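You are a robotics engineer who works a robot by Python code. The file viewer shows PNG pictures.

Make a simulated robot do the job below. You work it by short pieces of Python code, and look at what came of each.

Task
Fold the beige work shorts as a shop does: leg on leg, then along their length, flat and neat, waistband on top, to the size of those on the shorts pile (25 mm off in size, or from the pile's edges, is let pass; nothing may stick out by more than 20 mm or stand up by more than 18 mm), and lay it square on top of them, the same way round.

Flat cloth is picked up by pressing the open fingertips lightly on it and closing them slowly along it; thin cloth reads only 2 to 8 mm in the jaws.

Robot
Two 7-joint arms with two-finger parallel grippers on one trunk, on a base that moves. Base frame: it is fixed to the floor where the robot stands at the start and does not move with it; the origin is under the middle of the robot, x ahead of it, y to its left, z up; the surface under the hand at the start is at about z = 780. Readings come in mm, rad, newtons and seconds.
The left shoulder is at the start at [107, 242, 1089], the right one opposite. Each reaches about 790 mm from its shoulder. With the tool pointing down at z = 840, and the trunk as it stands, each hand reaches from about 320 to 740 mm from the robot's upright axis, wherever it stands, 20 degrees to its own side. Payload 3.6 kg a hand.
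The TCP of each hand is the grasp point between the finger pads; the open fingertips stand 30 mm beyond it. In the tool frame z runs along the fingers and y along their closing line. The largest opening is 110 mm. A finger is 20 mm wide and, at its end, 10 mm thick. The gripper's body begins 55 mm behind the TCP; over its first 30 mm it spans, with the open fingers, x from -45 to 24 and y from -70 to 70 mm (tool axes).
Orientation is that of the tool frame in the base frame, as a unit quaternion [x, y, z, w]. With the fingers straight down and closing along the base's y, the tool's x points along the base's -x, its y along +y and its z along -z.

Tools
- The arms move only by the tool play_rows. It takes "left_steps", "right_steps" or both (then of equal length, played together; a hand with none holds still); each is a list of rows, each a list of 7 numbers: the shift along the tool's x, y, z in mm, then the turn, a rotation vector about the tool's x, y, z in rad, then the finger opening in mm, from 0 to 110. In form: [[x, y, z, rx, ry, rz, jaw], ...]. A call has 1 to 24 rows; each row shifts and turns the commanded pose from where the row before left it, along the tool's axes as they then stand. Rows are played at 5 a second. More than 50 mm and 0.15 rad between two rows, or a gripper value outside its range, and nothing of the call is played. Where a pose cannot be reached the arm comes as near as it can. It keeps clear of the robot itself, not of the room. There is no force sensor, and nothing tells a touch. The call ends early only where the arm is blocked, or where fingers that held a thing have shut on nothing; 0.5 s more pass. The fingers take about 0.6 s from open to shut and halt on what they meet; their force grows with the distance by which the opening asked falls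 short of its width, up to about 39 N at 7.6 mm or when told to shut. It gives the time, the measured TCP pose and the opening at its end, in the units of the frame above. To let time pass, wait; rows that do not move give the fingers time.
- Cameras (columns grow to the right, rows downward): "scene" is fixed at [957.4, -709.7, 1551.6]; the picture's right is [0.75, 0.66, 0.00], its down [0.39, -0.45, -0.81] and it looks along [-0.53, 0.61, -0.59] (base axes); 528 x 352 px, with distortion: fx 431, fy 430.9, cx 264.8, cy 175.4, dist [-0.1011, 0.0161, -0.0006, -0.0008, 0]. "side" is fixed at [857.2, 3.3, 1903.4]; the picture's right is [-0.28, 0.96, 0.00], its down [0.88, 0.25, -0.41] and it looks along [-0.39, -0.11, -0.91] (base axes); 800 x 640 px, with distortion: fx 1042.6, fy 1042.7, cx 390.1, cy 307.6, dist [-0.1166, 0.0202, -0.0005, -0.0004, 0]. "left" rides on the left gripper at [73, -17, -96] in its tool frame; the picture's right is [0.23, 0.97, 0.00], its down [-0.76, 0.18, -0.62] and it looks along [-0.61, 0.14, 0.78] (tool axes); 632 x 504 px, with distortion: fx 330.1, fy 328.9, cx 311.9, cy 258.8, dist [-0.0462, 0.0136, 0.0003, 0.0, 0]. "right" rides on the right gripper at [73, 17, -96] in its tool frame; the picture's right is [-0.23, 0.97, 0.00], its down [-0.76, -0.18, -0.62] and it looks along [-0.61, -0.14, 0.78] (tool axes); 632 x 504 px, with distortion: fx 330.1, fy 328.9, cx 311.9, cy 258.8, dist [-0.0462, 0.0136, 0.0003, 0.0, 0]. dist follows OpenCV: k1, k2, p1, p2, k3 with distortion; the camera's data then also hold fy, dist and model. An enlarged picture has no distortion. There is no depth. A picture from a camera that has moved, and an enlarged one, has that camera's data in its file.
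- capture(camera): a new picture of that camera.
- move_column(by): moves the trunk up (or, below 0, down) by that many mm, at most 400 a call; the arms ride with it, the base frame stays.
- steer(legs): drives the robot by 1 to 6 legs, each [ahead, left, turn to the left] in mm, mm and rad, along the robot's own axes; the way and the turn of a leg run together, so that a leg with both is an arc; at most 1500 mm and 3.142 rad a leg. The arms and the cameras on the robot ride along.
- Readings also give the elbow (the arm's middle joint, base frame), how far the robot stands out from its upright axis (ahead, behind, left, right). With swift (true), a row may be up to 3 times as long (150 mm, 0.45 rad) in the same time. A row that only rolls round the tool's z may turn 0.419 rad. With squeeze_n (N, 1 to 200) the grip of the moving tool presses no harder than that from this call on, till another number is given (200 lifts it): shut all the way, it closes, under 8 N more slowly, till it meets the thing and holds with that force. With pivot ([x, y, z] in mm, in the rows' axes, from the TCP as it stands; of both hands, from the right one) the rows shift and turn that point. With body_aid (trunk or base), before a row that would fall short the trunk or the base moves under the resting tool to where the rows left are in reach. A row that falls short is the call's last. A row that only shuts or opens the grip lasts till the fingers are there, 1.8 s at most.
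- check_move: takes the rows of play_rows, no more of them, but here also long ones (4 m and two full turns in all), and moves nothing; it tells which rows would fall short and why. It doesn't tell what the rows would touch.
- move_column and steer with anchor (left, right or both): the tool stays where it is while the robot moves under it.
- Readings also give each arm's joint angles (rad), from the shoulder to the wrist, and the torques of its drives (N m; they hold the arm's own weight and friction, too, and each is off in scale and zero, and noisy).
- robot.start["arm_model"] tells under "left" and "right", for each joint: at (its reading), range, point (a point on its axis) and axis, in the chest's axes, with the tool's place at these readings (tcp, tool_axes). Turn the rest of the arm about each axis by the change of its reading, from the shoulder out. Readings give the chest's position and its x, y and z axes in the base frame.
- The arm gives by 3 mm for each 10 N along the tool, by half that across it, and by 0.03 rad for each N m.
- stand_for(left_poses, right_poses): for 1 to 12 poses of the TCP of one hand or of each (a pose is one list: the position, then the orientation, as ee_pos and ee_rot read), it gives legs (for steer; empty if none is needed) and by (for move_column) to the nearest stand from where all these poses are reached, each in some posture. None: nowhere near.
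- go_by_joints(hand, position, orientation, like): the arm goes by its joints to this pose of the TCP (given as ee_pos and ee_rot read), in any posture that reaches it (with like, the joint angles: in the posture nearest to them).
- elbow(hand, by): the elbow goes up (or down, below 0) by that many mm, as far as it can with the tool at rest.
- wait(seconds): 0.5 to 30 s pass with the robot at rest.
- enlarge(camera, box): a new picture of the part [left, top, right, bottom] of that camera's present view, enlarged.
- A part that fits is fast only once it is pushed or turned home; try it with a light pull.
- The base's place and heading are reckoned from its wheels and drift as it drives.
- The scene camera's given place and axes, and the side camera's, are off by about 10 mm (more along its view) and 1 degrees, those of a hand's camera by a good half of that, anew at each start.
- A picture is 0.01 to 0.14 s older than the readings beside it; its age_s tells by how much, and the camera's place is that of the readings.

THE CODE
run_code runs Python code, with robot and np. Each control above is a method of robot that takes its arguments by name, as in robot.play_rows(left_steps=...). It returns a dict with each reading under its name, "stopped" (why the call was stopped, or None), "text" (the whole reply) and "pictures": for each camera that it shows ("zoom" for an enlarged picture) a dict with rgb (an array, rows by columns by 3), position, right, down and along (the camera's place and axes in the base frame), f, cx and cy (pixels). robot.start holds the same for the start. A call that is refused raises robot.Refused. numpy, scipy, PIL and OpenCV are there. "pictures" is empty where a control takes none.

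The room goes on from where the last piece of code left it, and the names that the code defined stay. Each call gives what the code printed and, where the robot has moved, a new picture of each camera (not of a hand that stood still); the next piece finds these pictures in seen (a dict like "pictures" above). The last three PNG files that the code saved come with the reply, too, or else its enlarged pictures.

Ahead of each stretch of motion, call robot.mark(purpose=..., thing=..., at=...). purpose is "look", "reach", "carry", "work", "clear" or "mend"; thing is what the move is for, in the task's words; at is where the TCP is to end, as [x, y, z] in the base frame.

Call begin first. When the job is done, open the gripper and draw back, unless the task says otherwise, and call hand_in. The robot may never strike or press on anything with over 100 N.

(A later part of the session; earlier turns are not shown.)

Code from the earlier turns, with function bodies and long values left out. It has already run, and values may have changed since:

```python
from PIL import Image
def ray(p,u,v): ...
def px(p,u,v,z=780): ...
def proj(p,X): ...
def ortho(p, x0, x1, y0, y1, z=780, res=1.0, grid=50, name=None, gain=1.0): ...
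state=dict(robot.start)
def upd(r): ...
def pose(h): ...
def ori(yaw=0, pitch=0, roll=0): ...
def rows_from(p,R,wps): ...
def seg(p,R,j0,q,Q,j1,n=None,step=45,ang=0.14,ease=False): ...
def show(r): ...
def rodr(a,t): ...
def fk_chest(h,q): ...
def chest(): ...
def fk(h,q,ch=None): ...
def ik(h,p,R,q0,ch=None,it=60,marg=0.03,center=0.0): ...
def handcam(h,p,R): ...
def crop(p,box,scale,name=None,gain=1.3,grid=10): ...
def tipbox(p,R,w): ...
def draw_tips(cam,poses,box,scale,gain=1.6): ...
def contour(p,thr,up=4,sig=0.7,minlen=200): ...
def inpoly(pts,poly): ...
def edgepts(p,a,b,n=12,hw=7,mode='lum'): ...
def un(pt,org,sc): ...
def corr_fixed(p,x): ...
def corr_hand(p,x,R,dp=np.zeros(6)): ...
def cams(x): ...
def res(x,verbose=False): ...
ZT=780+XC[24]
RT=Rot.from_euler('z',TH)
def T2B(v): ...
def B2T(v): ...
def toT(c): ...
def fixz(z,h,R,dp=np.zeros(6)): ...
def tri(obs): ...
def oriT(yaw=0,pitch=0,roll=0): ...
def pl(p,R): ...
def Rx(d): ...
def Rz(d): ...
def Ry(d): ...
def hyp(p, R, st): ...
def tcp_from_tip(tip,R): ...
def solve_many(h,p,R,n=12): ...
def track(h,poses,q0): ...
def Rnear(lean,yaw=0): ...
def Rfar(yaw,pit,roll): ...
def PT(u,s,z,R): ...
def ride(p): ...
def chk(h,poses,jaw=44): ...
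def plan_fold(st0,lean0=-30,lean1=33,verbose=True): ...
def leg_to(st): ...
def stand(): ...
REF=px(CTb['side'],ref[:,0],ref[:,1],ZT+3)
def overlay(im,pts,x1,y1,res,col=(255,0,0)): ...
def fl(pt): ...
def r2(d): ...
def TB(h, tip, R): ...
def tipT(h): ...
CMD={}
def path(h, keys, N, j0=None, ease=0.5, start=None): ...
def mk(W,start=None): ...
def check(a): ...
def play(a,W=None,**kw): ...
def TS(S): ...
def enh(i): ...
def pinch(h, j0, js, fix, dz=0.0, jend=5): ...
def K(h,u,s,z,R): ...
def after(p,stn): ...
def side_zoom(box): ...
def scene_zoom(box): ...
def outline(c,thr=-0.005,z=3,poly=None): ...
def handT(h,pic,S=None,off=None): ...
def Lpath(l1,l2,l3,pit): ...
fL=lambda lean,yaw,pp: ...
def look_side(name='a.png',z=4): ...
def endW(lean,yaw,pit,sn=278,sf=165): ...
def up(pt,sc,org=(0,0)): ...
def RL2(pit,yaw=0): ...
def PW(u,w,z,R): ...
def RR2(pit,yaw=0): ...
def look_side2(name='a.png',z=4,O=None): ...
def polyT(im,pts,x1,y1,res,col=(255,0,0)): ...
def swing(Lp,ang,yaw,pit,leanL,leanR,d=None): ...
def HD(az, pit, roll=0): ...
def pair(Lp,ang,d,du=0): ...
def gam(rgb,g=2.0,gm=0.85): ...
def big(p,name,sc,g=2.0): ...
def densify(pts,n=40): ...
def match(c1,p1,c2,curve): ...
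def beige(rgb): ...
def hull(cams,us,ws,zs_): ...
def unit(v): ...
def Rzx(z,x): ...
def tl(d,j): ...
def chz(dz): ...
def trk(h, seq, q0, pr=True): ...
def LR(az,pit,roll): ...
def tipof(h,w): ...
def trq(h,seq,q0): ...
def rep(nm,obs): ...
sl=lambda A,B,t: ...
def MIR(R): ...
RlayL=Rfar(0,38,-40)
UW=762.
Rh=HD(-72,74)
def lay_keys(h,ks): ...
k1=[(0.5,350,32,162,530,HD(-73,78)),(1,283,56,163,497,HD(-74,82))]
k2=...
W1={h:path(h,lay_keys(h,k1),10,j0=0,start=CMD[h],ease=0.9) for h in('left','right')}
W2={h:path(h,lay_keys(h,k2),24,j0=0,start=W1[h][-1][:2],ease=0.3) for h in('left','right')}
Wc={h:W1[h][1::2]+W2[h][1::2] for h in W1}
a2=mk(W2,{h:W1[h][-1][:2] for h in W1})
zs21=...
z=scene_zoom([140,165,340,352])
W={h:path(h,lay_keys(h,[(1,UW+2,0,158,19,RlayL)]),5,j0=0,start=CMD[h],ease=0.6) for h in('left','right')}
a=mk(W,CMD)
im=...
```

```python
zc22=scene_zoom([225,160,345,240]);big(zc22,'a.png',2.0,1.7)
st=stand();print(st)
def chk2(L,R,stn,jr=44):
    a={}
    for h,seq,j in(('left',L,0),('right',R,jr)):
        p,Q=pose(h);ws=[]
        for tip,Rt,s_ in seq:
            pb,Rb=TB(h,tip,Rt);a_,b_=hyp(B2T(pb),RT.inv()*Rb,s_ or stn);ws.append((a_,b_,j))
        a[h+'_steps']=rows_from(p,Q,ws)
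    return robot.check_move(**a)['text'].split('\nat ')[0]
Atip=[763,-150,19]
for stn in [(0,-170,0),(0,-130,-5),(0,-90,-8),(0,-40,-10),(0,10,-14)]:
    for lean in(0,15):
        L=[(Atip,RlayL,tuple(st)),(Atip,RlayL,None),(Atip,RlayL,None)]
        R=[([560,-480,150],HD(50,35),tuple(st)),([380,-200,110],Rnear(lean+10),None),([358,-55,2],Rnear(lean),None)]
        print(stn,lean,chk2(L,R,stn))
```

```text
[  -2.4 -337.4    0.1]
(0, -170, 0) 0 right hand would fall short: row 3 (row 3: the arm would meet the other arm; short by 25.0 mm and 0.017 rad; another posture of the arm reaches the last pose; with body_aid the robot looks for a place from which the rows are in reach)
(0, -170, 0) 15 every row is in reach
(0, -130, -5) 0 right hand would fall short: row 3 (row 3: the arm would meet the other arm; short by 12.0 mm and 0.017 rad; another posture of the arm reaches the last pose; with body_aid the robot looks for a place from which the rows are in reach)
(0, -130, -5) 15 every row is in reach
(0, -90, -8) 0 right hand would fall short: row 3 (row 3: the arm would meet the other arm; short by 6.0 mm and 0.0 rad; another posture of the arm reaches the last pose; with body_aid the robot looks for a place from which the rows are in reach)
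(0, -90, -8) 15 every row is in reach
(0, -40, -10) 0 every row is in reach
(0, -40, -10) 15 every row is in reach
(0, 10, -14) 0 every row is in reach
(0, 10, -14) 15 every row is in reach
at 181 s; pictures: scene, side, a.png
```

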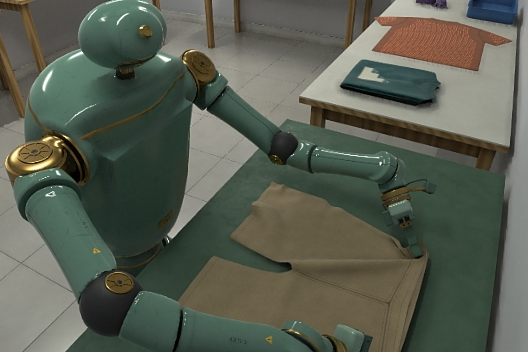

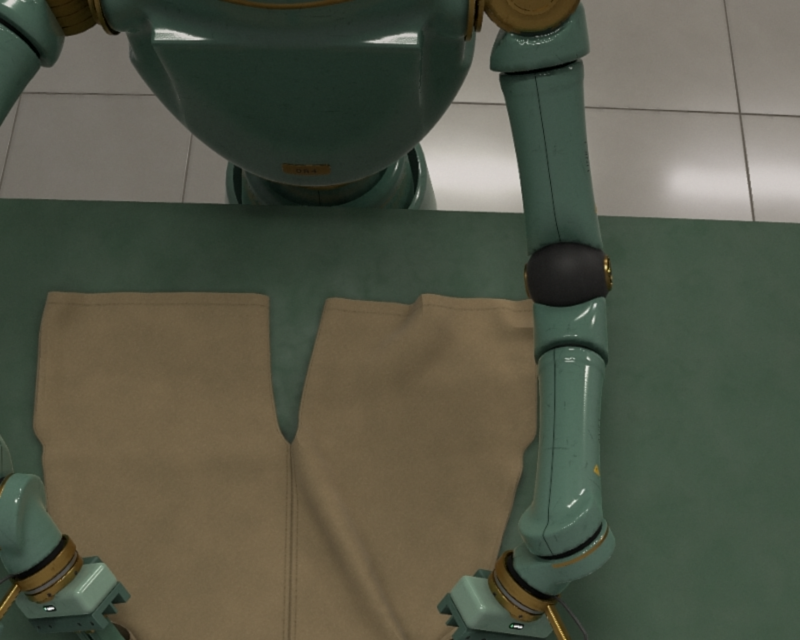

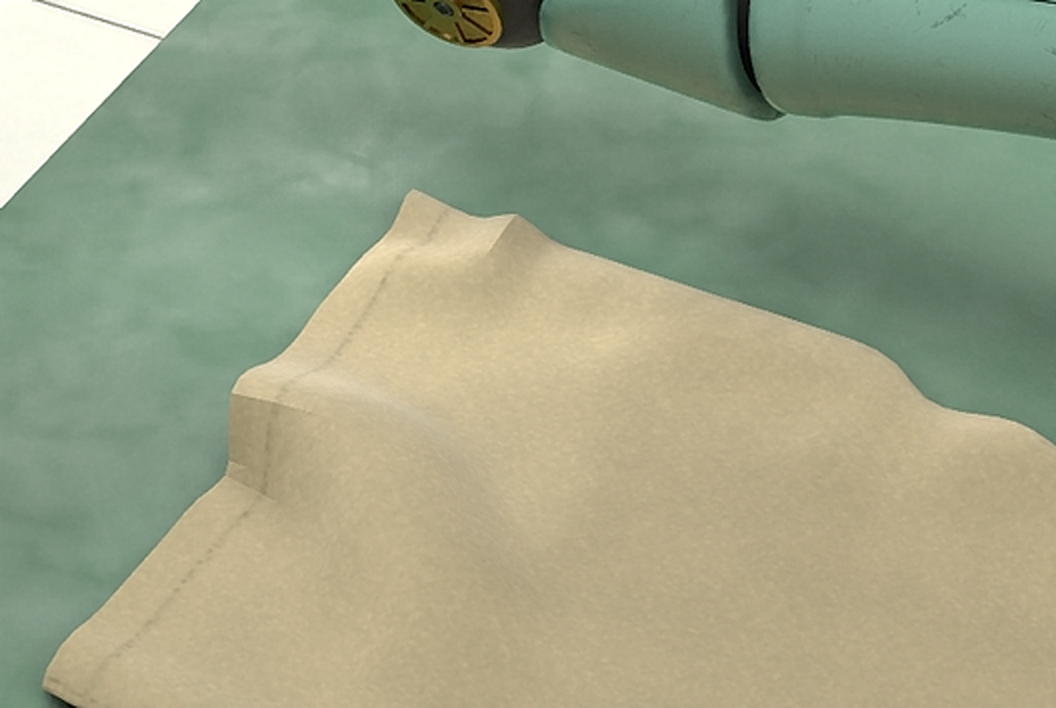

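```python
def short(t): return 'OK' if 'every row is in reach' in t and 'short' not in t else t[:150]
for stn,lean in [((-2.4,-337.4,0.1),45),((-2.4,-337.4,0.1),55),((0,-280,0),35),((0,-240,-3),30),((0,-220,-5),25),((0,-190,-5),20),((0,-170,-6),15),((0,-140,-9),10)]:
    L=[(Atip,RlayL,tuple(st)),(Atip,RlayL,None),(Atip,RlayL,None)]
    R=[([560,-480,150],HD(50,35),tuple(st)),([380,-200,110],Rnear(lean+10),None),([358,-55,2],Rnear(lean),None)]
    s1=(0,stn[1]-245,stn[2])
    L2=L+[([764,-188,100],Rfar(0,38,-5),None),([764,-462,28],Rfar(0,40,30),s1)]
    R2=R+[([358,-130,170],Rnear(lean+15),None),([360,-600,40],Rnear(70),s1)]
    print(stn,lean,short(chk2(L,R,stn)),'|',short(chk2(L2,R2,stn)))
```

```text
(-2.4, -337.4, 0.1) 45 OK | OK
(-2.4, -337.4, 0.1) 55 OK | OK
(0, -280, 0) 35 OK | OK
(0, -240, -3) 30 OK | OK
(0, -220, -5) 25 OK | left hand would fall short: row 5 (row 5: joint 2 at its end (1 is at the shoulder); short by 4.0 mm and 0.017 rad; the last pose is in reach with the
(0, -190, -5) 20 OK | left hand would fall short: row 5 (row 5: joint 2 at its end (1 is at the shoulder); short by 20.0 mm and 0.14 rad; the last pose is in reach with the
(0, -170, -6) 15 OK | left hand would fall short: row 5 (row 5: joint 2 at its end (1 is at the shoulder); short by 26.0 mm and 0.175 rad; the last pose is in reach with th
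(0, -140, -9) 10 OK | left hand would fall short: row 5 (row 5: joint 2 at its end (1 is at the shoulder); short by 30.0 mm and 0.209 rad; the last pose is in reach with th
at 181 s; pictures: scene, side
```

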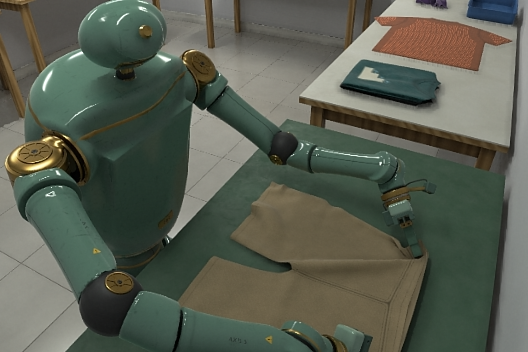

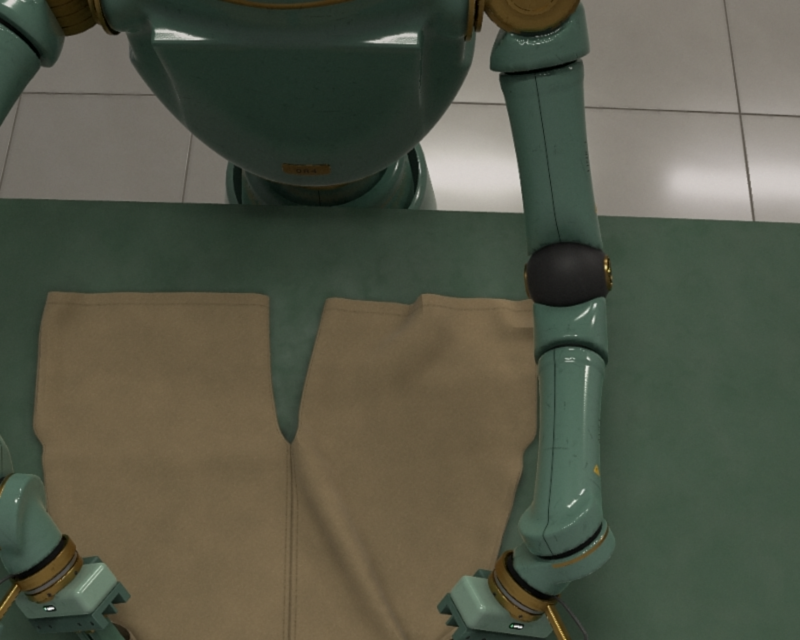

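```python
print('elbow',(B2T(state['left_elbow'])-[0,0,ZT]).round())
robot.mark(purpose='mend',thing='beige work shorts (make room to reach the hem corner)',at=list(CMD['left'][0]))
r=upd(robot.elbow(hand='left',by=130));print(r['text'][:200])
print('elbow',(B2T(state['left_elbow'])-[0,0,ZT]).round(),state['left_joint angles'],tipT('left').round(1),state['left_width'])
zs23=side_zoom([380,250,620,480]);big(zs23,'a.png',1.3,1.8)
```

```text
elbow [341. -31. 114.]
t: 183.0
left_ee_pos: [756.2, 41.8, 817.4]
left_ee_rot: [0.872, 0.213, 0.337, 0.284]
left_width: 3.2
left_joint angles: [1.571, 0.578, -1.658, 1.042, 2.084, -0.48, -2.648]
left_joint torques: [24.72, 
elbow [371.  54. 238.] [1.571, 0.578, -1.658, 1.042, 2.084, -0.48, -2.648] [ 762.4 -151.4   17.6] 3.2
at 183 s; pictures: scene, side, a.png
```

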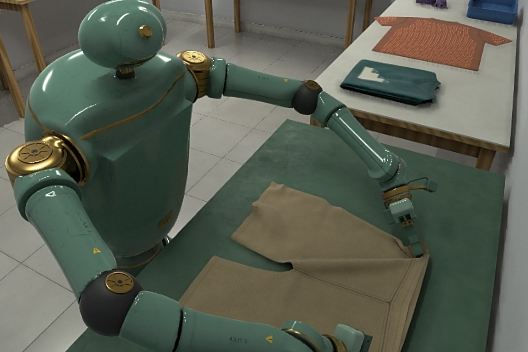

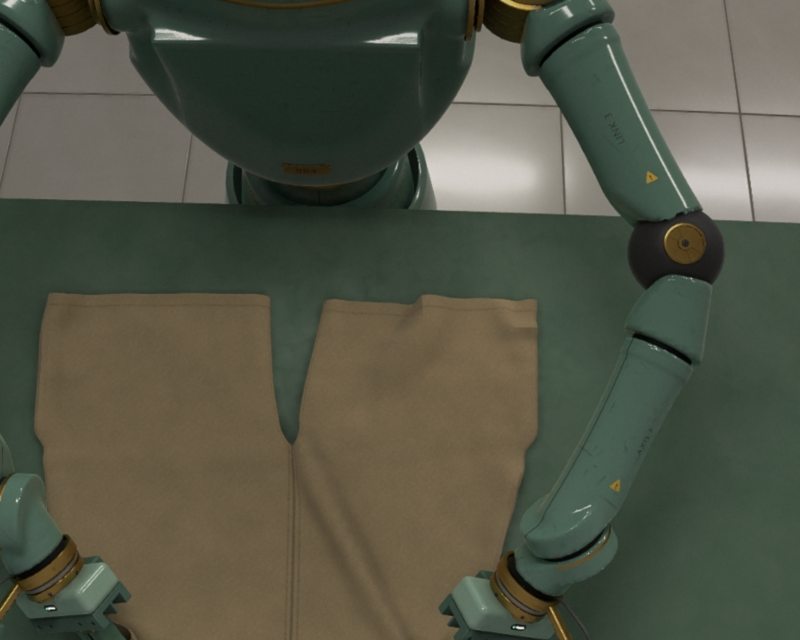

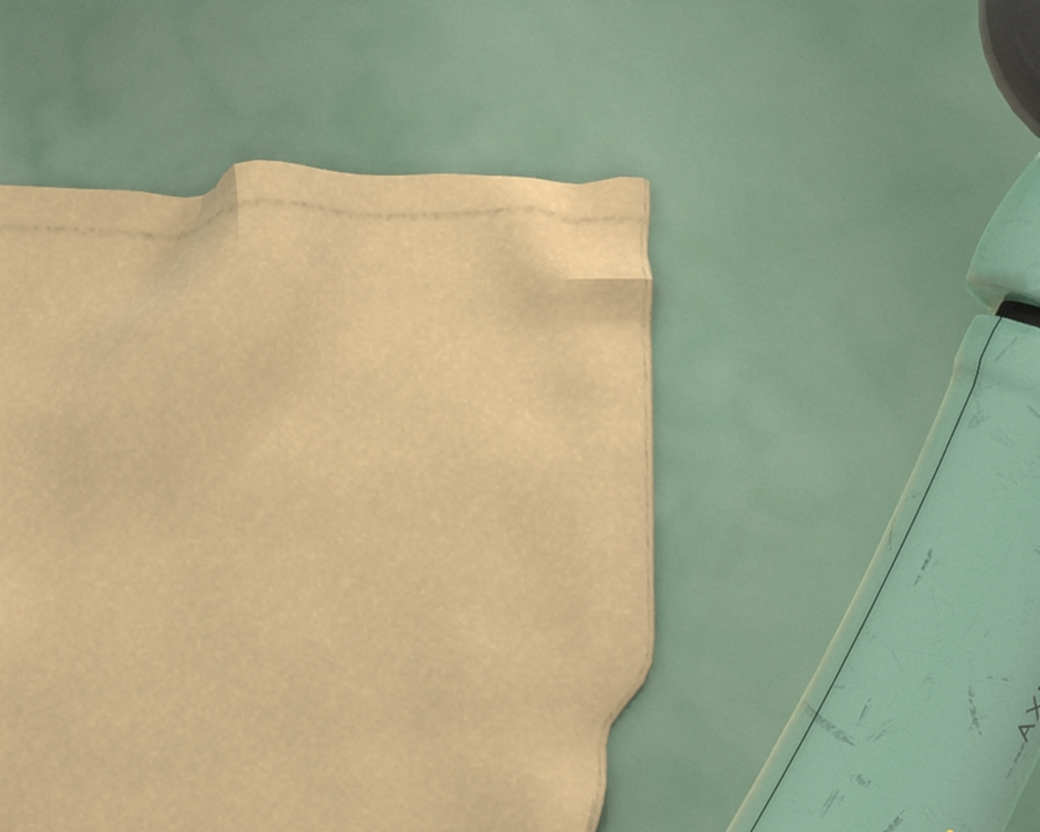

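```python
for nm,a,b in [('corner',(648,179),(413,190)),('ridge out',(652,279),(515,215)),('ridge in',(565,279),(490,252)),('wave',(236,165),(232,393))]:
    X,e=tri([(zs23,up(a,1.3)),(zc22,up(b,2.0))]);print(nm,(X-[0,0,ZT]).round(1),e)
CMD['left']=CMD['left']
pR,RR_=CMD['right'];tR=tipof('right',CMD['right']);Rt=RT.inv()*RR_
o1=tR+Rt.apply([0,-5,0]);o2=tR+Rt.apply([0,-11,0])
for lean in(22,28,34,40):
    Wt=[(*TB('right',o2+[-12,-48,14],Rt),26),(*TB('right',[620,-470,120],HD(35,38)),44),(*TB('right',[430,-250,130],Rnear(lean+10)),44),(*TB('right',[357,-70,40],Rnear(lean)),44),(*TB('right',[357,-58,5],Rnear(lean)),44)]
    print(lean,short(robot.check_move(right_steps=rows_from(pR,RR_,Wt))['text'].split('\nat ')[0]))
q=trk('right',[('a',[620,-470,120],HD(35,38),0),('b',[430,-250,130],Rnear(40),0),('c',[357,-58,5],Rnear(30),0)],state['right_joint angles'])
```

```text
corner [319.4 -48.8   3.5] [np.float64(0.9), np.float64(0.6)]
ridge out [356.2 -48.7   6.3] [np.float64(0.9), np.float64(0.6)]
ridge in [360.6 -77.6  13.6] [np.float64(1.8), np.float64(1.2)]
wave [ 327.3 -184.2   23.2] [np.float64(0.7), np.float64(0.4)]
22 OK
28 OK
34 OK
40 OK
a        [ 2.09  0.79 -1.97  1.86 -2.04  0.86  0.39] err 0 0.0 worst 0 0.0 elbow [ 341. -778.  361.] wrist [ 511. -553.  295.]
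b        [ 1.89  0.44 -1.68  2.01 -1.77  0.9  -0.25] err 0 0.0 worst 0 0.0 elbow [ 400. -683.  327.] wrist [ 432. -397.  300.]
c        [ 1.69 -0.31 -1.83  1.45 -2.06  0.97  0.03] err 0 0.0 worst 0 0.0 elbow [ 391. -453.  265.] wrist [ 359. -174.  197.]
at 183 s; pictures: scene, side
```

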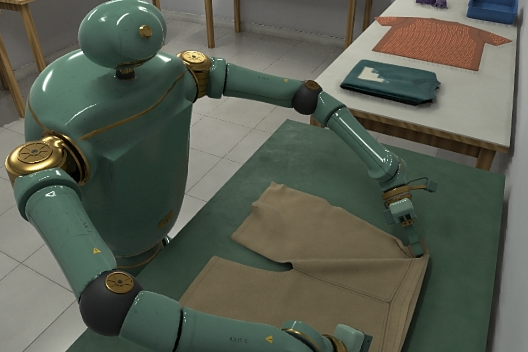

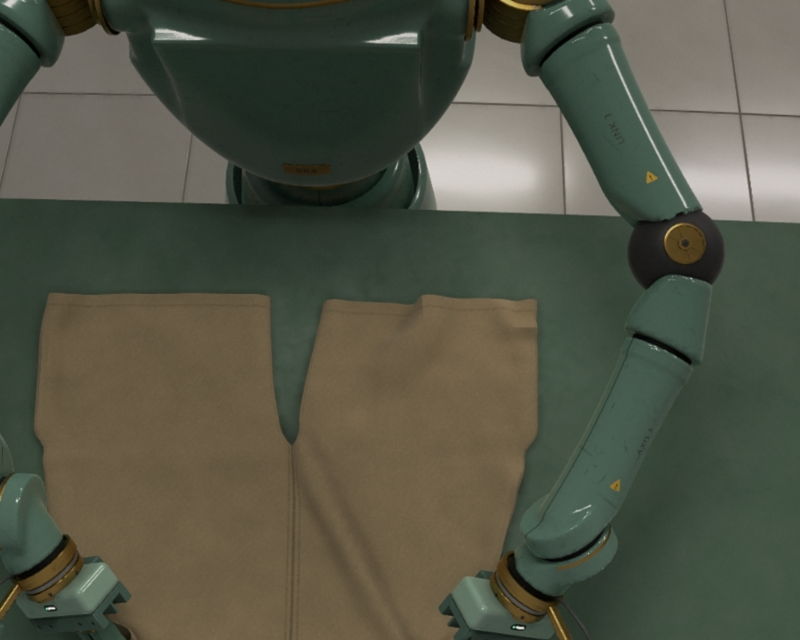

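```python
RN=Rnear(28)
WR=[(*TB('right',o1,Rt),13),(*TB('right',o2,Rt),25),(*TB('right',o2+[-3,-12,3],Rt),26),(*TB('right',o2+[-10,-36,10],Rt),26)]
WR+=path('right',[(0.13,*TB('right',o2+[-45,-62,55],sl(Rt,HD(35,38),0.4)),30),(0.36,*TB('right',[610,-465,130],HD(38,38)),44),(0.72,*TB('right',[425,-225,115],Rnear(36)),44),(1,*TB('right',[358,-61,24],RN),44)],20,j0=26,start=WR[-1][:2],ease=0.3)
W={'right':WR};a=mk(W,CMD)
if check(a):
    robot.mark(purpose='mend',thing='beige work shorts (left hem corner)',at=list(TB('right',[358,-60,4],RN)[0]))
    play(a,W)
    z=side_zoom([430,230,630,400]);big(z,'a.png',1.3,1.8)
    zr=handT('right',robot.capture(camera='right')['pictures']['right']);big(zr,'b.png',1.6,1.7)
```

```text
right 24 max step 49.2 0.173
every row is in reach
Traceback (most recent call last):
  File "code107", line 7, in <module>
    play(a,W)
    ~~~~^^^^^
  File "code22", line 36, in play
    r=upd(robot.play_rows(**a,**kw))
          ~~~~~~~~~~~~~~~^^^^^^^^^^
Refused: row 13 steps farther than a row can; nothing moved
at 183 s; pictures: scene, side
```

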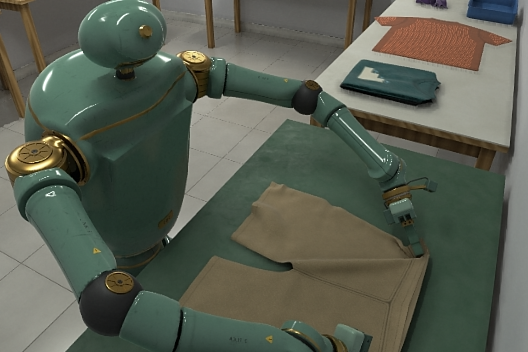

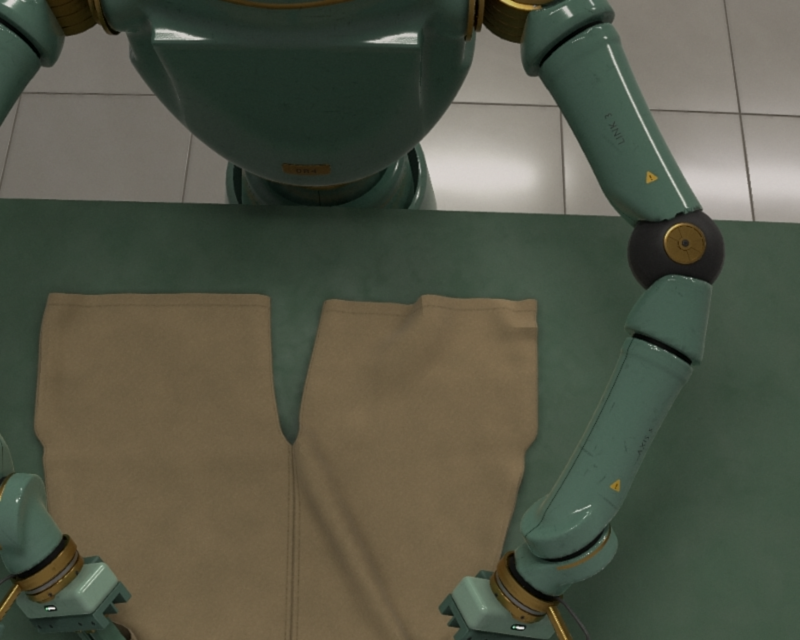

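```python
def oklim(a): return all(np.linalg.norm(np.array(v)[:,:3],axis=1).max()<49.9 and np.linalg.norm(np.array(v)[:,3:6],axis=1).max()<0.1495 and len(v)<=24 for v in a.values())
WR=[(*TB('right',o1,Rt),13),(*TB('right',o2,Rt),25),(*TB('right',o2+[-3,-12,3],Rt),26),(*TB('right',o2+[-10,-36,10],Rt),26)]
WR+=path('right',[(0.13,*TB('right',o2+[-45,-62,55],sl(Rt,RN,0.08)),30),(0.36,*TB('right',[610,-465,130],sl(Rt,RN,0.36)),44),(0.72,*TB('right',[425,-225,115],sl(Rt,RN,0.8)),44),(1,*TB('right',[358,-61,24],RN),44)],20,j0=26,start=WR[-1][:2],ease=0.3)
W={'right':WR};a=mk(W,CMD)
if oklim(a) and check(a):
    robot.mark(purpose='mend',thing='beige work shorts (left hem corner)',at=list(TB('right',[358,-60,4],RN)[0]))
    play(a,W)
    z=side_zoom([430,230,630,400]);big(z,'a.png',1.3,1.8)
    zr=handT('right',robot.capture(camera='right')['pictures']['right']);big(zr,'b.png',1.6,1.7)
```

```text
right 24 max step 51.4 0.14
at 183 s; pictures: none, as the robot has not moved
```

```python
WR=[(*TB('right',o1,Rt),13),(*TB('right',o2,Rt),25),(*TB('right',o2+[-3,-12,3],Rt),26),(*TB('right',o2+[-10,-36,10],Rt),26)]
WR+=path('right',[(0.13,*TB('right',o2+[-45,-62,55],sl(Rt,RN,0.08)),30),(0.36,*TB('right',[610,-465,125],sl(Rt,RN,0.35)),44),(0.74,*TB('right',[425,-225,110],sl(Rt,RN,0.8)),44),(1,*TB('right',[358,-61,24],RN),44)],20,j0=26,start=WR[-1][:2],ease=0.25)
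W={'right':WR};a=mk(W,CMD)
if oklim(a) and check(a):
    robot.mark(purpose='mend',thing='beige work shorts (left hem corner)',at=list(TB('right',[358,-60,4],RN)[0]))
    play(a,W)
    z=side_zoom([430,230,630,400]);big(z,'a.png',1.3,1.8)
    zr=handT('right',robot.capture(camera='right')['pictures']['right']);big(zr,'b.png',1.6,1.7)
```

```text
right 24 max step 46.9 0.132
every row is in reach
stopped None t 188.2 chest [165.5, -304.2, 1094.1]
right tip [359.1 -61.1  23.3] width 45.2 q [1.984, -0.394, -1.998, 1.447, -1.667, 0.74, 0.089] tau [13.68, 1.35, 5.75, -1.78, -0.17, -0.61, -0.04]
   off from aim [ 1.1 -0.1 -0.7] [-0.001  0.001 -0.002]
at 188 s; pictures: scene, right, left, side, a.png, b.png
```

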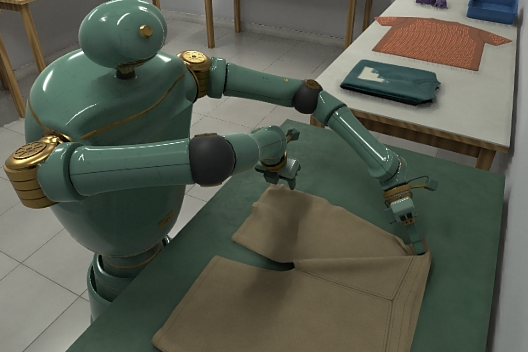

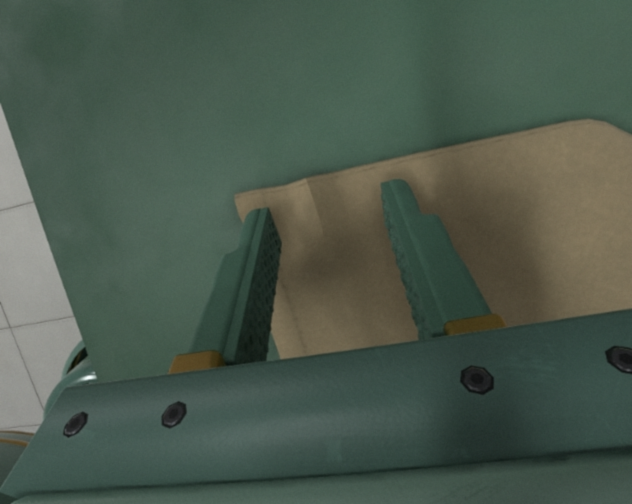

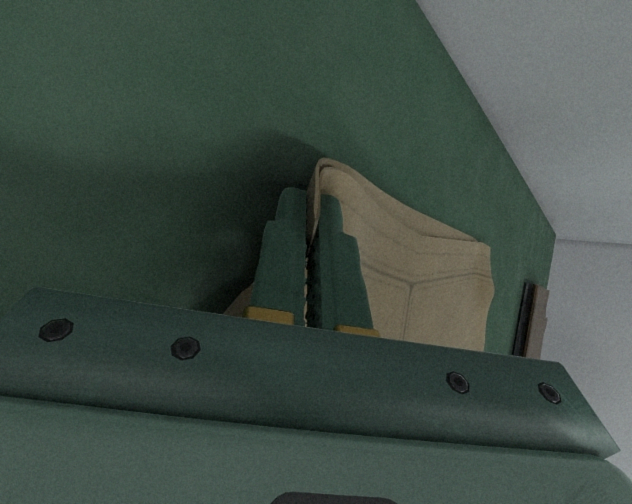

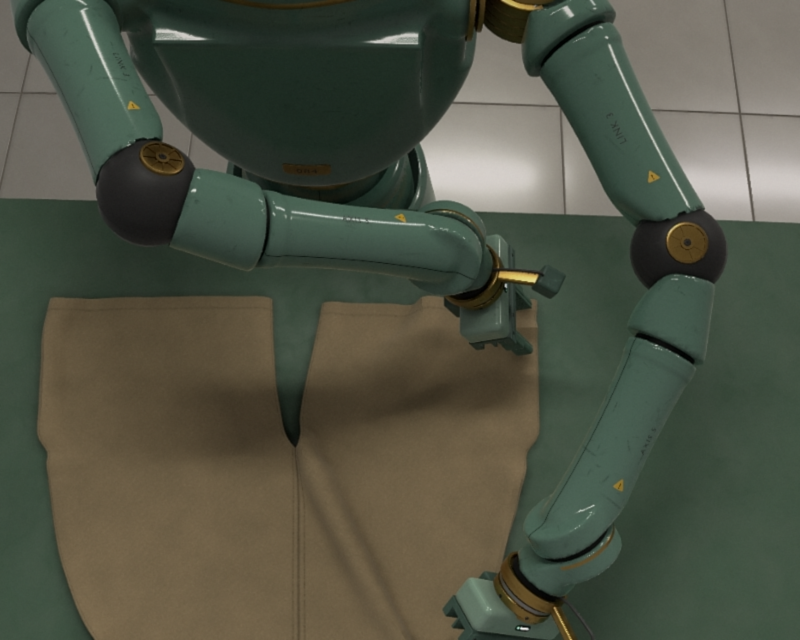

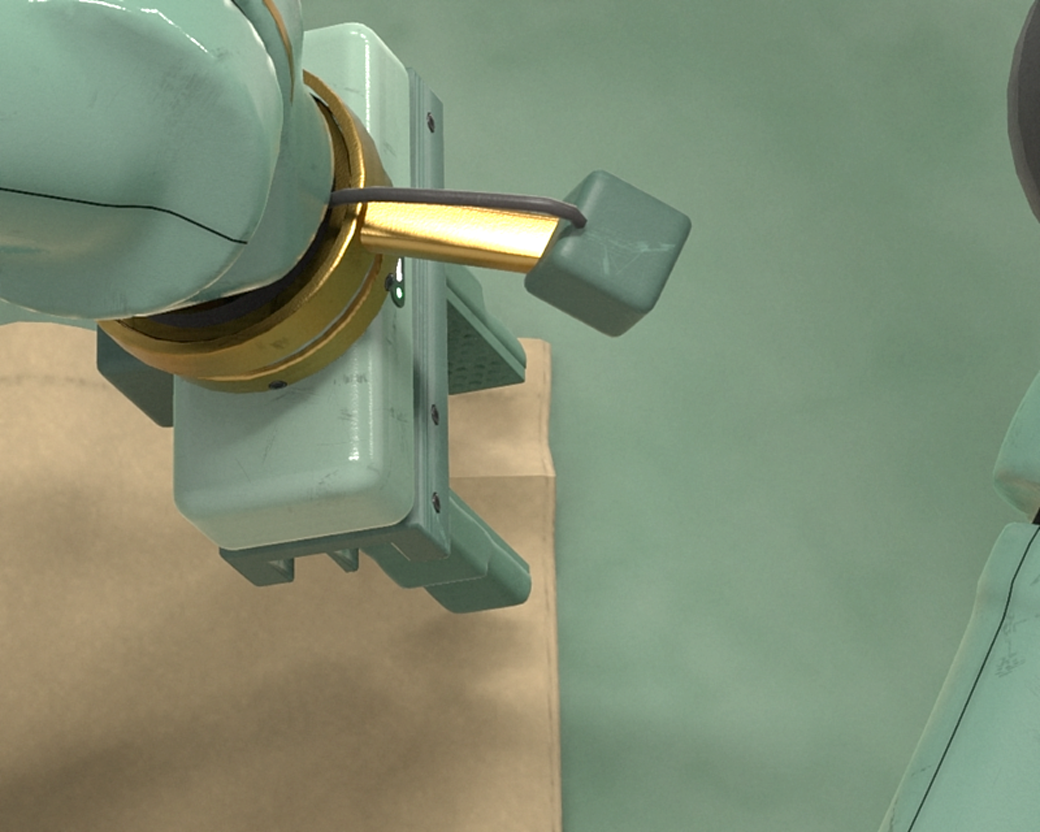

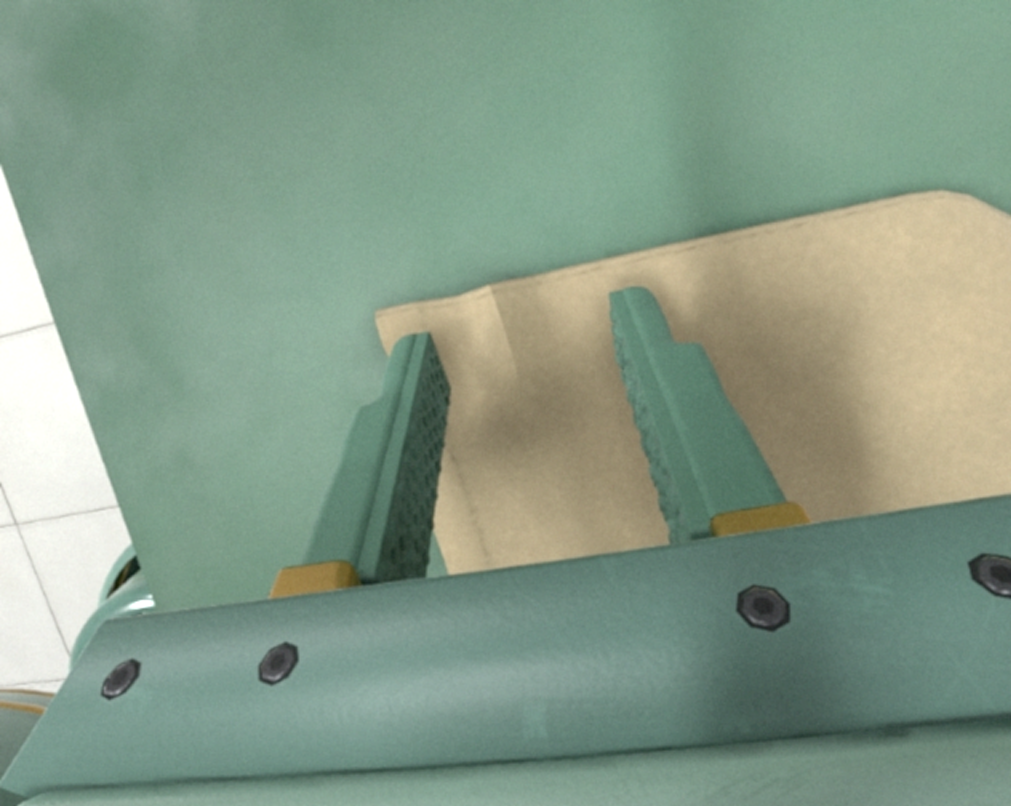

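```python
for nm,a,b in [('corner',(549,340),(376,312)),('ridge out',(554,475),(490,286)),('finger n',(526,365),(430,333)),('finger f',(528,572),(611,292))]:
    X,e=tri([(z,up(a,1.3)),(zr,up(b,1.6))]);print(nm,(X-[0,0,ZT]).round(1),e)
Rr=RT.inv()*pose('right')[1];print([ (tipT('right')+Rr.apply([10,y,0])).round(1) for y in(-22.6,22.6)])
zs24=side_zoom([0,200,660,640]);im=ortho(zs24,230,730,-670,30,z=ZT+4,res=0.6,gain=1.7,grid=25);Image.fromarray(im).save('a.png')
zc24=scene_zoom([130,200,470,352]);Image.fromarray(ortho(zc24,280,830,-670,-100,z=ZT+4,res=0.6,gain=1.6,grid=25)).save('b.png')
zl24=handT('left',robot.enlarge(camera='left',box=[280,130,560,360])['pictures']['zoom']);big(zl24,'c.png',1.6,1.8)
```

```text
corner [294.3 -40.3 -51.6] [np.float64(3.0), np.float64(1.4)]
ridge out [348.3 -44.1 -11.6] [np.float64(6.6), np.float64(3.9)]
finger n [331.6 -54.5  14.4] [np.float64(5.4), np.float64(3.5)]
finger f [383.7 -54.2  12.7] [np.float64(6.5), np.float64(4.5)]
[array([336.6, -52.2,  28. ]), array([381.8, -52.3,  27.9])]
at 188 s; pictures: a.png, b.png, c.png
```

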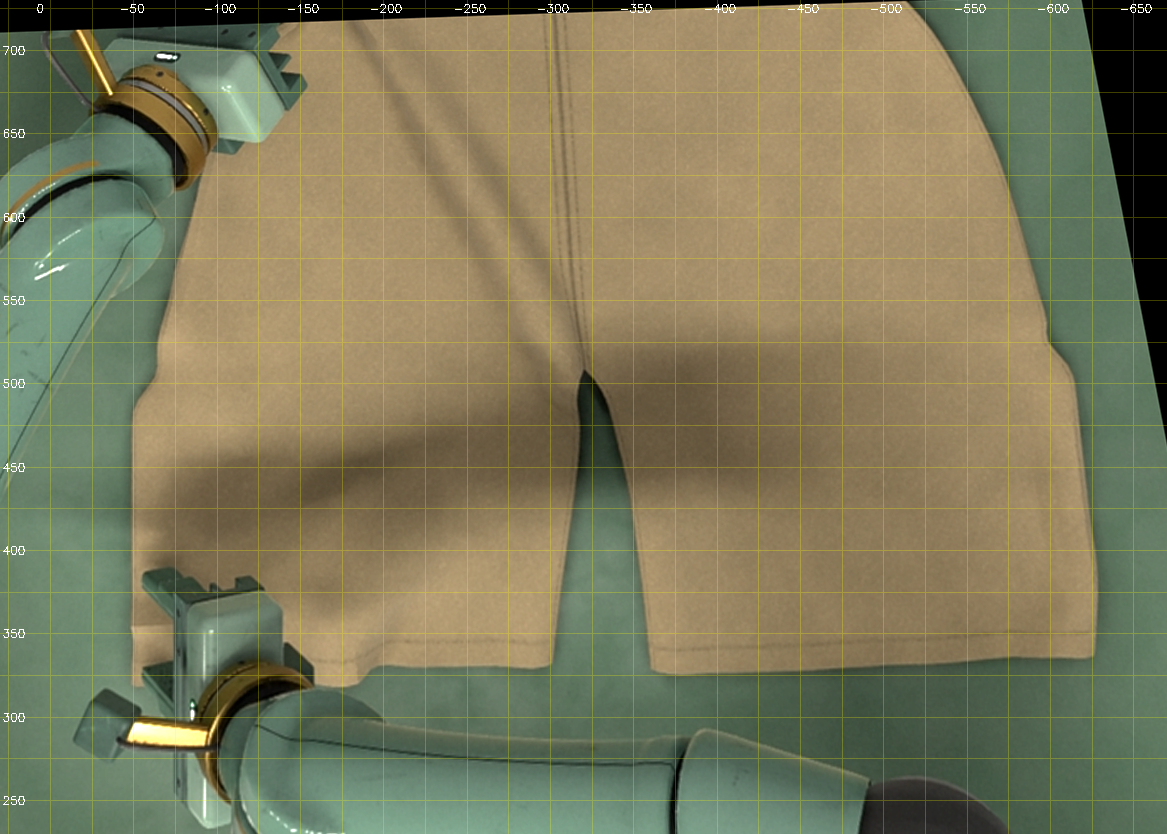

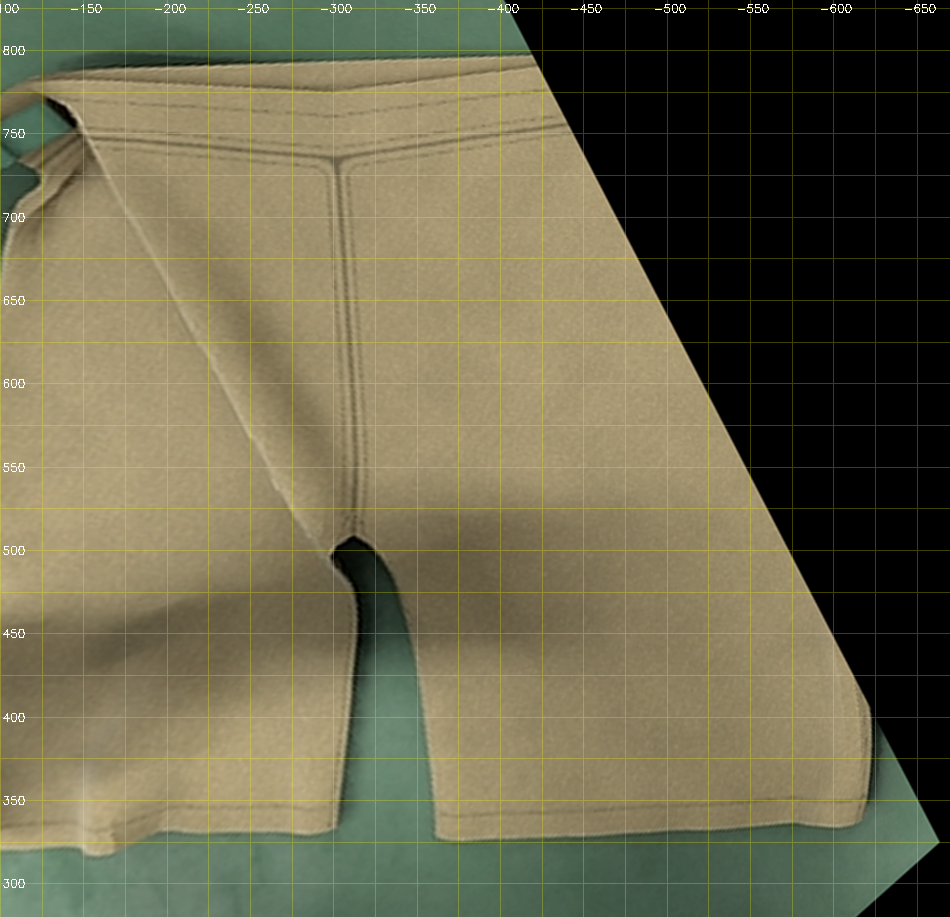

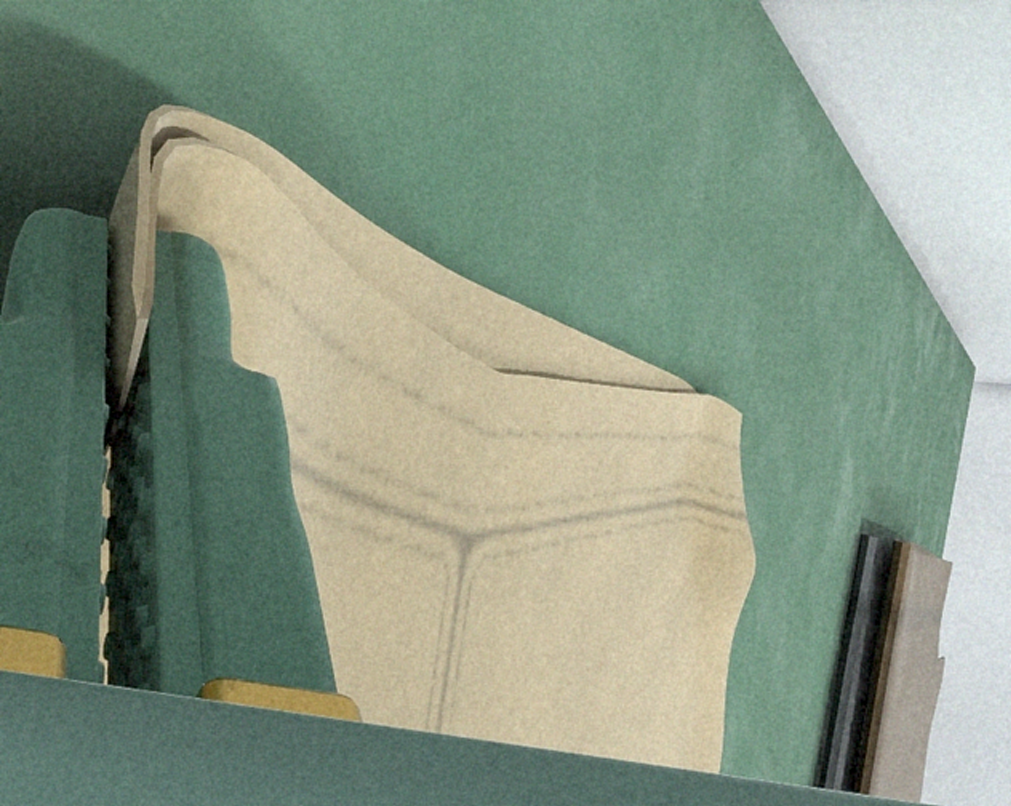

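```python
for nm,p,zz in [('B corner',(741,413),10),('B crease top',(697,393),4),('B crease seam',(682,500),4),('B seam end',(746,518),10),('centre seam',(466,541),4),('dip',(498,370),4)]:
    print(nm,px(zl24,*up(p,1.6),ZT+zz)[:2].round())
print(tipT('left').round(1),tipof('left',CMD['left']).round(1))
tipP=np.array([357,-60.5,4.0])
WR=[(*TB('right',tipP+[0,0,10],RN),44),(*TB('right',tipP+[0,0,3],RN),44),(*TB('right',tipP,RN),44)]
W={'right':WR};a=mk(W,CMD)
if oklim(a) and check(a):
    play(a,W)
```

```text
B corner [ 796. -485.]
B crease top [ 797. -451.]
B crease seam [ 761. -456.]
B seam end [ 760. -519.]
centre seam [ 737. -296.]
dip [ 778. -295.]
[ 764.2 -147.6   20. ] [ 764. -147.   19.]
right 3 max step 10.1 0.0
every row is in reach
stopped None t 189.4 chest [164.7, -304.2, 1095.2]
right tip [357.9 -60.6   5.6] width 42.3 q [1.871, -0.377, -1.97, 1.429, -1.808, 0.798, 0.087] tau [12.28, 0.79, 4.4, -1.2, -0.11, -0.02, -0.1]
   off from aim [ 0.9 -0.2  1.6] [0.002 0.001 0.002]
at 189 s; pictures: scene, right, side
```

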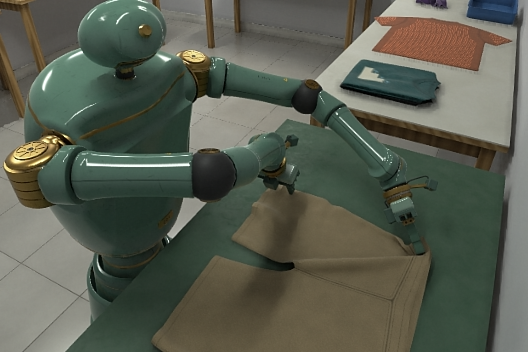

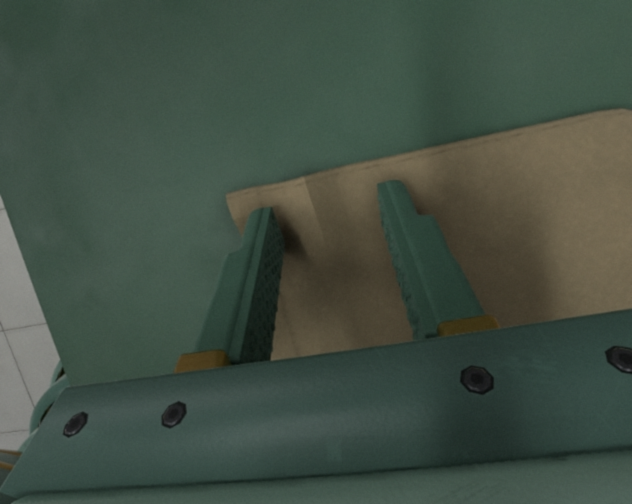

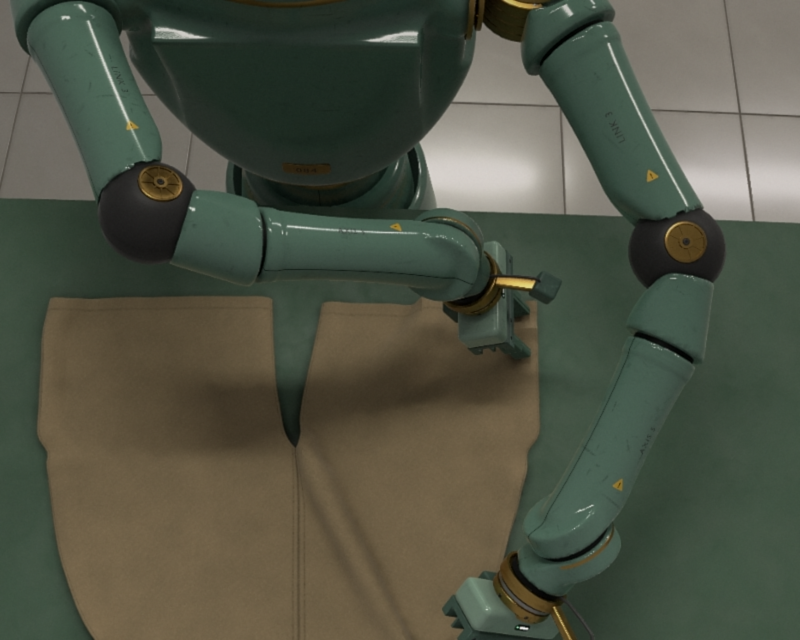

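```python
W={'right':pinch('right',43,[39,35,31,27,23,19,15,11,7,0],+1,dz=-1.0)}
a=mk(W,CMD)
if oklim(a) and check(a):
    play(a,W)
    zr=robot.enlarge(camera='right',box=[220,110,440,310])['pictures']['zoom'];big(zr,'b.png',1.5,1.7)
    z=side_zoom([430,250,630,420]);big(z,'a.png',1.2,1.8)
```

```text
right 10 max step 2.2 0.0
every row is in reach
stopped None t 192.1 chest [164.6, -304.2, 1095.1]
right tip [376.7 -60.9   5.8] width 3.6 q [1.854, -0.368, -1.962, 1.365, -1.751, 0.819, -0.028] tau [12.02, 0.35, 3.66, -2.07, -0.29, -0.01, -0.08]
   off from aim [ 0.8 -0.3  2.8] [-0.004 -0.     0.004]
at 192 s; pictures: scene, right, side, b.png, a.png
```

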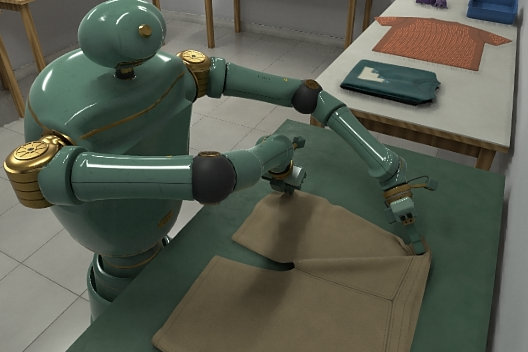

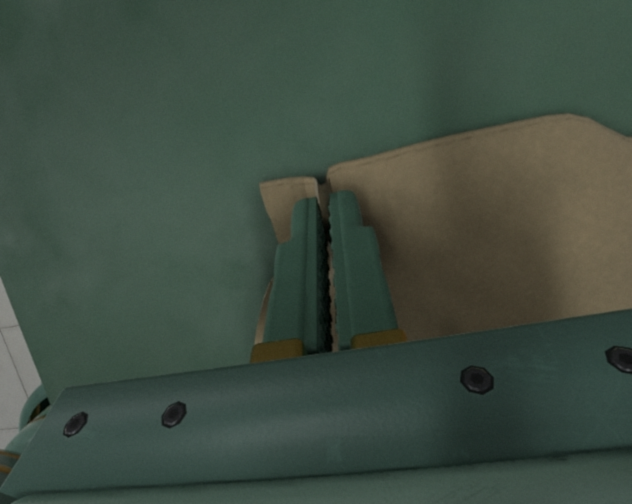

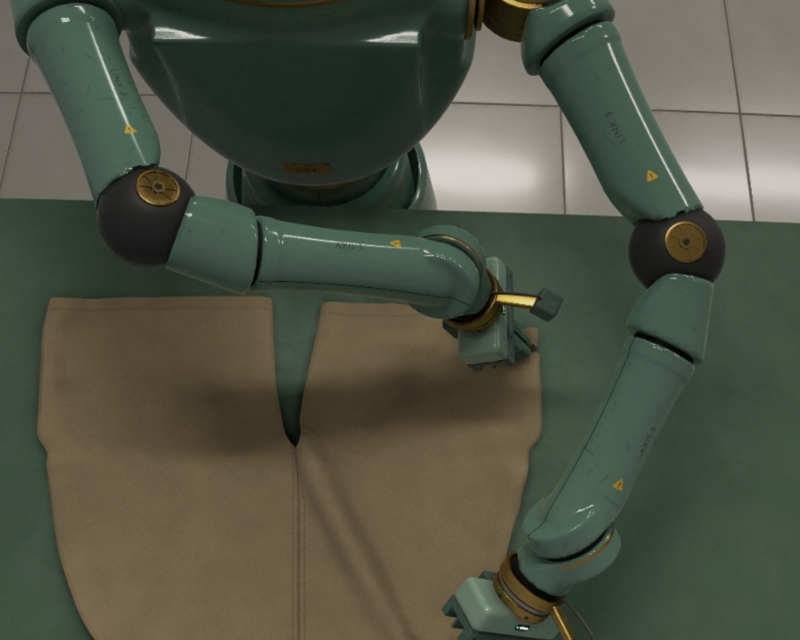

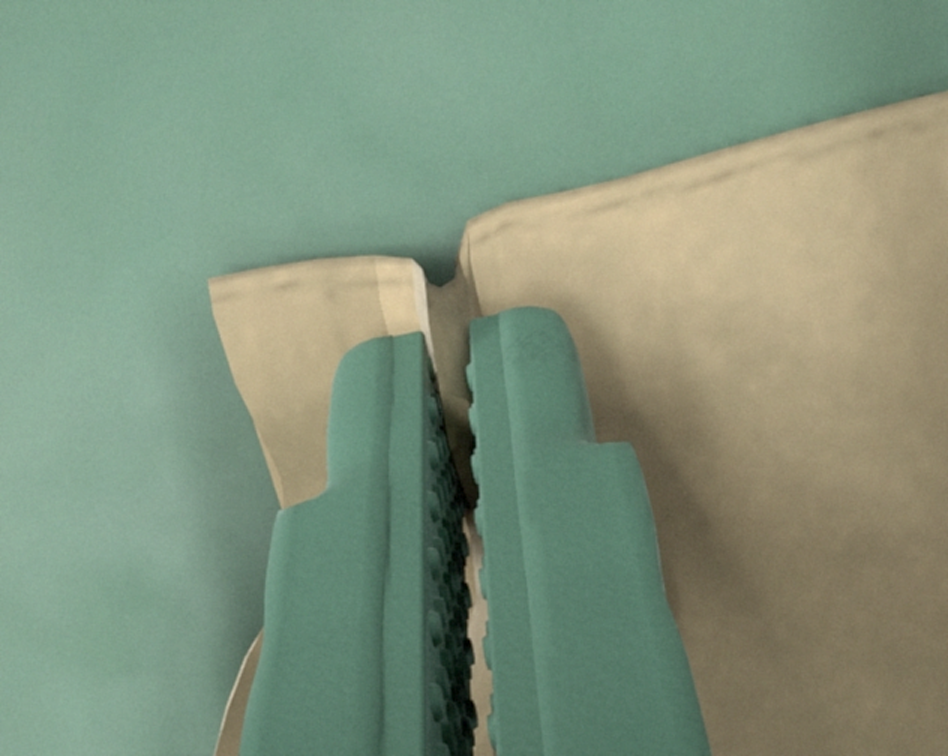

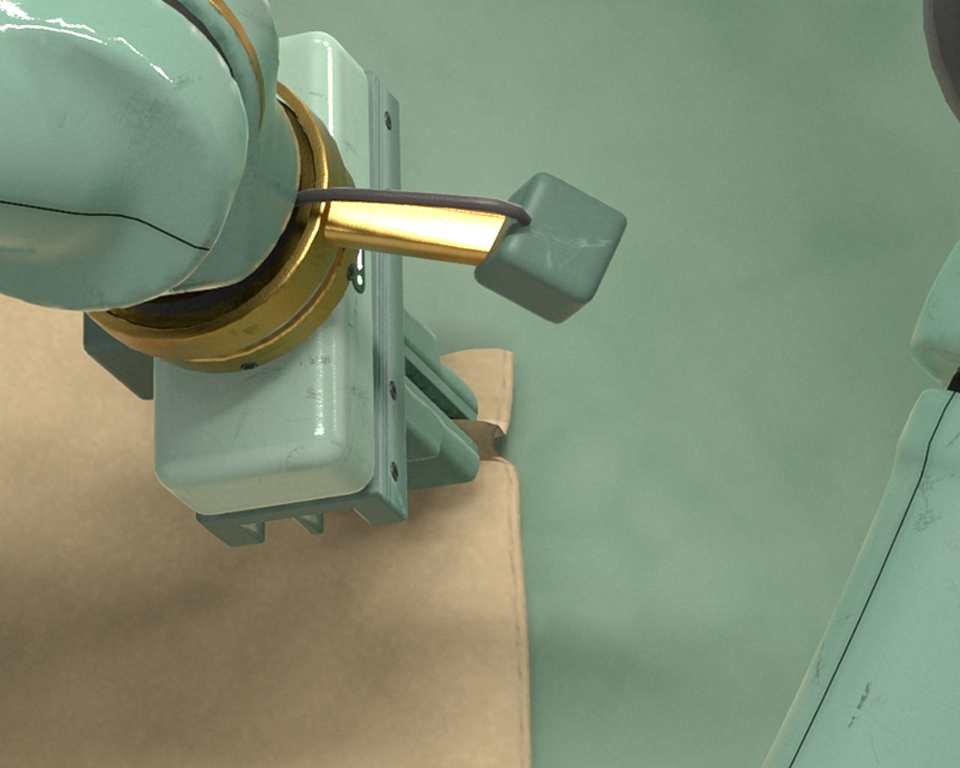

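```python
st=stand()
S1=(-2,-569,-1.0)
L1=([765,-157,70],Rfar(0,40,-8));R1=([385,-150,192],Rnear(45))
print('after ride',after(L1[0],S1).round(),after(R1[0],S1).round())
L=[([764,-149,40],Rfar(0,39,-28),tuple(st)),(*L1,tuple(st)),([772,-425,44],Rfar(0,41,14),S1),([775,-452,27],Rfar(0,42,30),S1)]
R=[([379,-75,90],Rnear(34),tuple(st)),(*R1,tuple(st)),([390,-495,115],Rnear(55),S1),([393,-582,32],Rnear(62),S1)]
print(chk2(L,R,S1,jr=0))
print(leg_to(S1))
```

```text
after ride [ 769. -403.   70.] [ 389. -389.  192.]
every row is in reach
[2.325163537439482, -231.58211234746756, -0.018627493969307768]
at 192 s; pictures: scene, side
```

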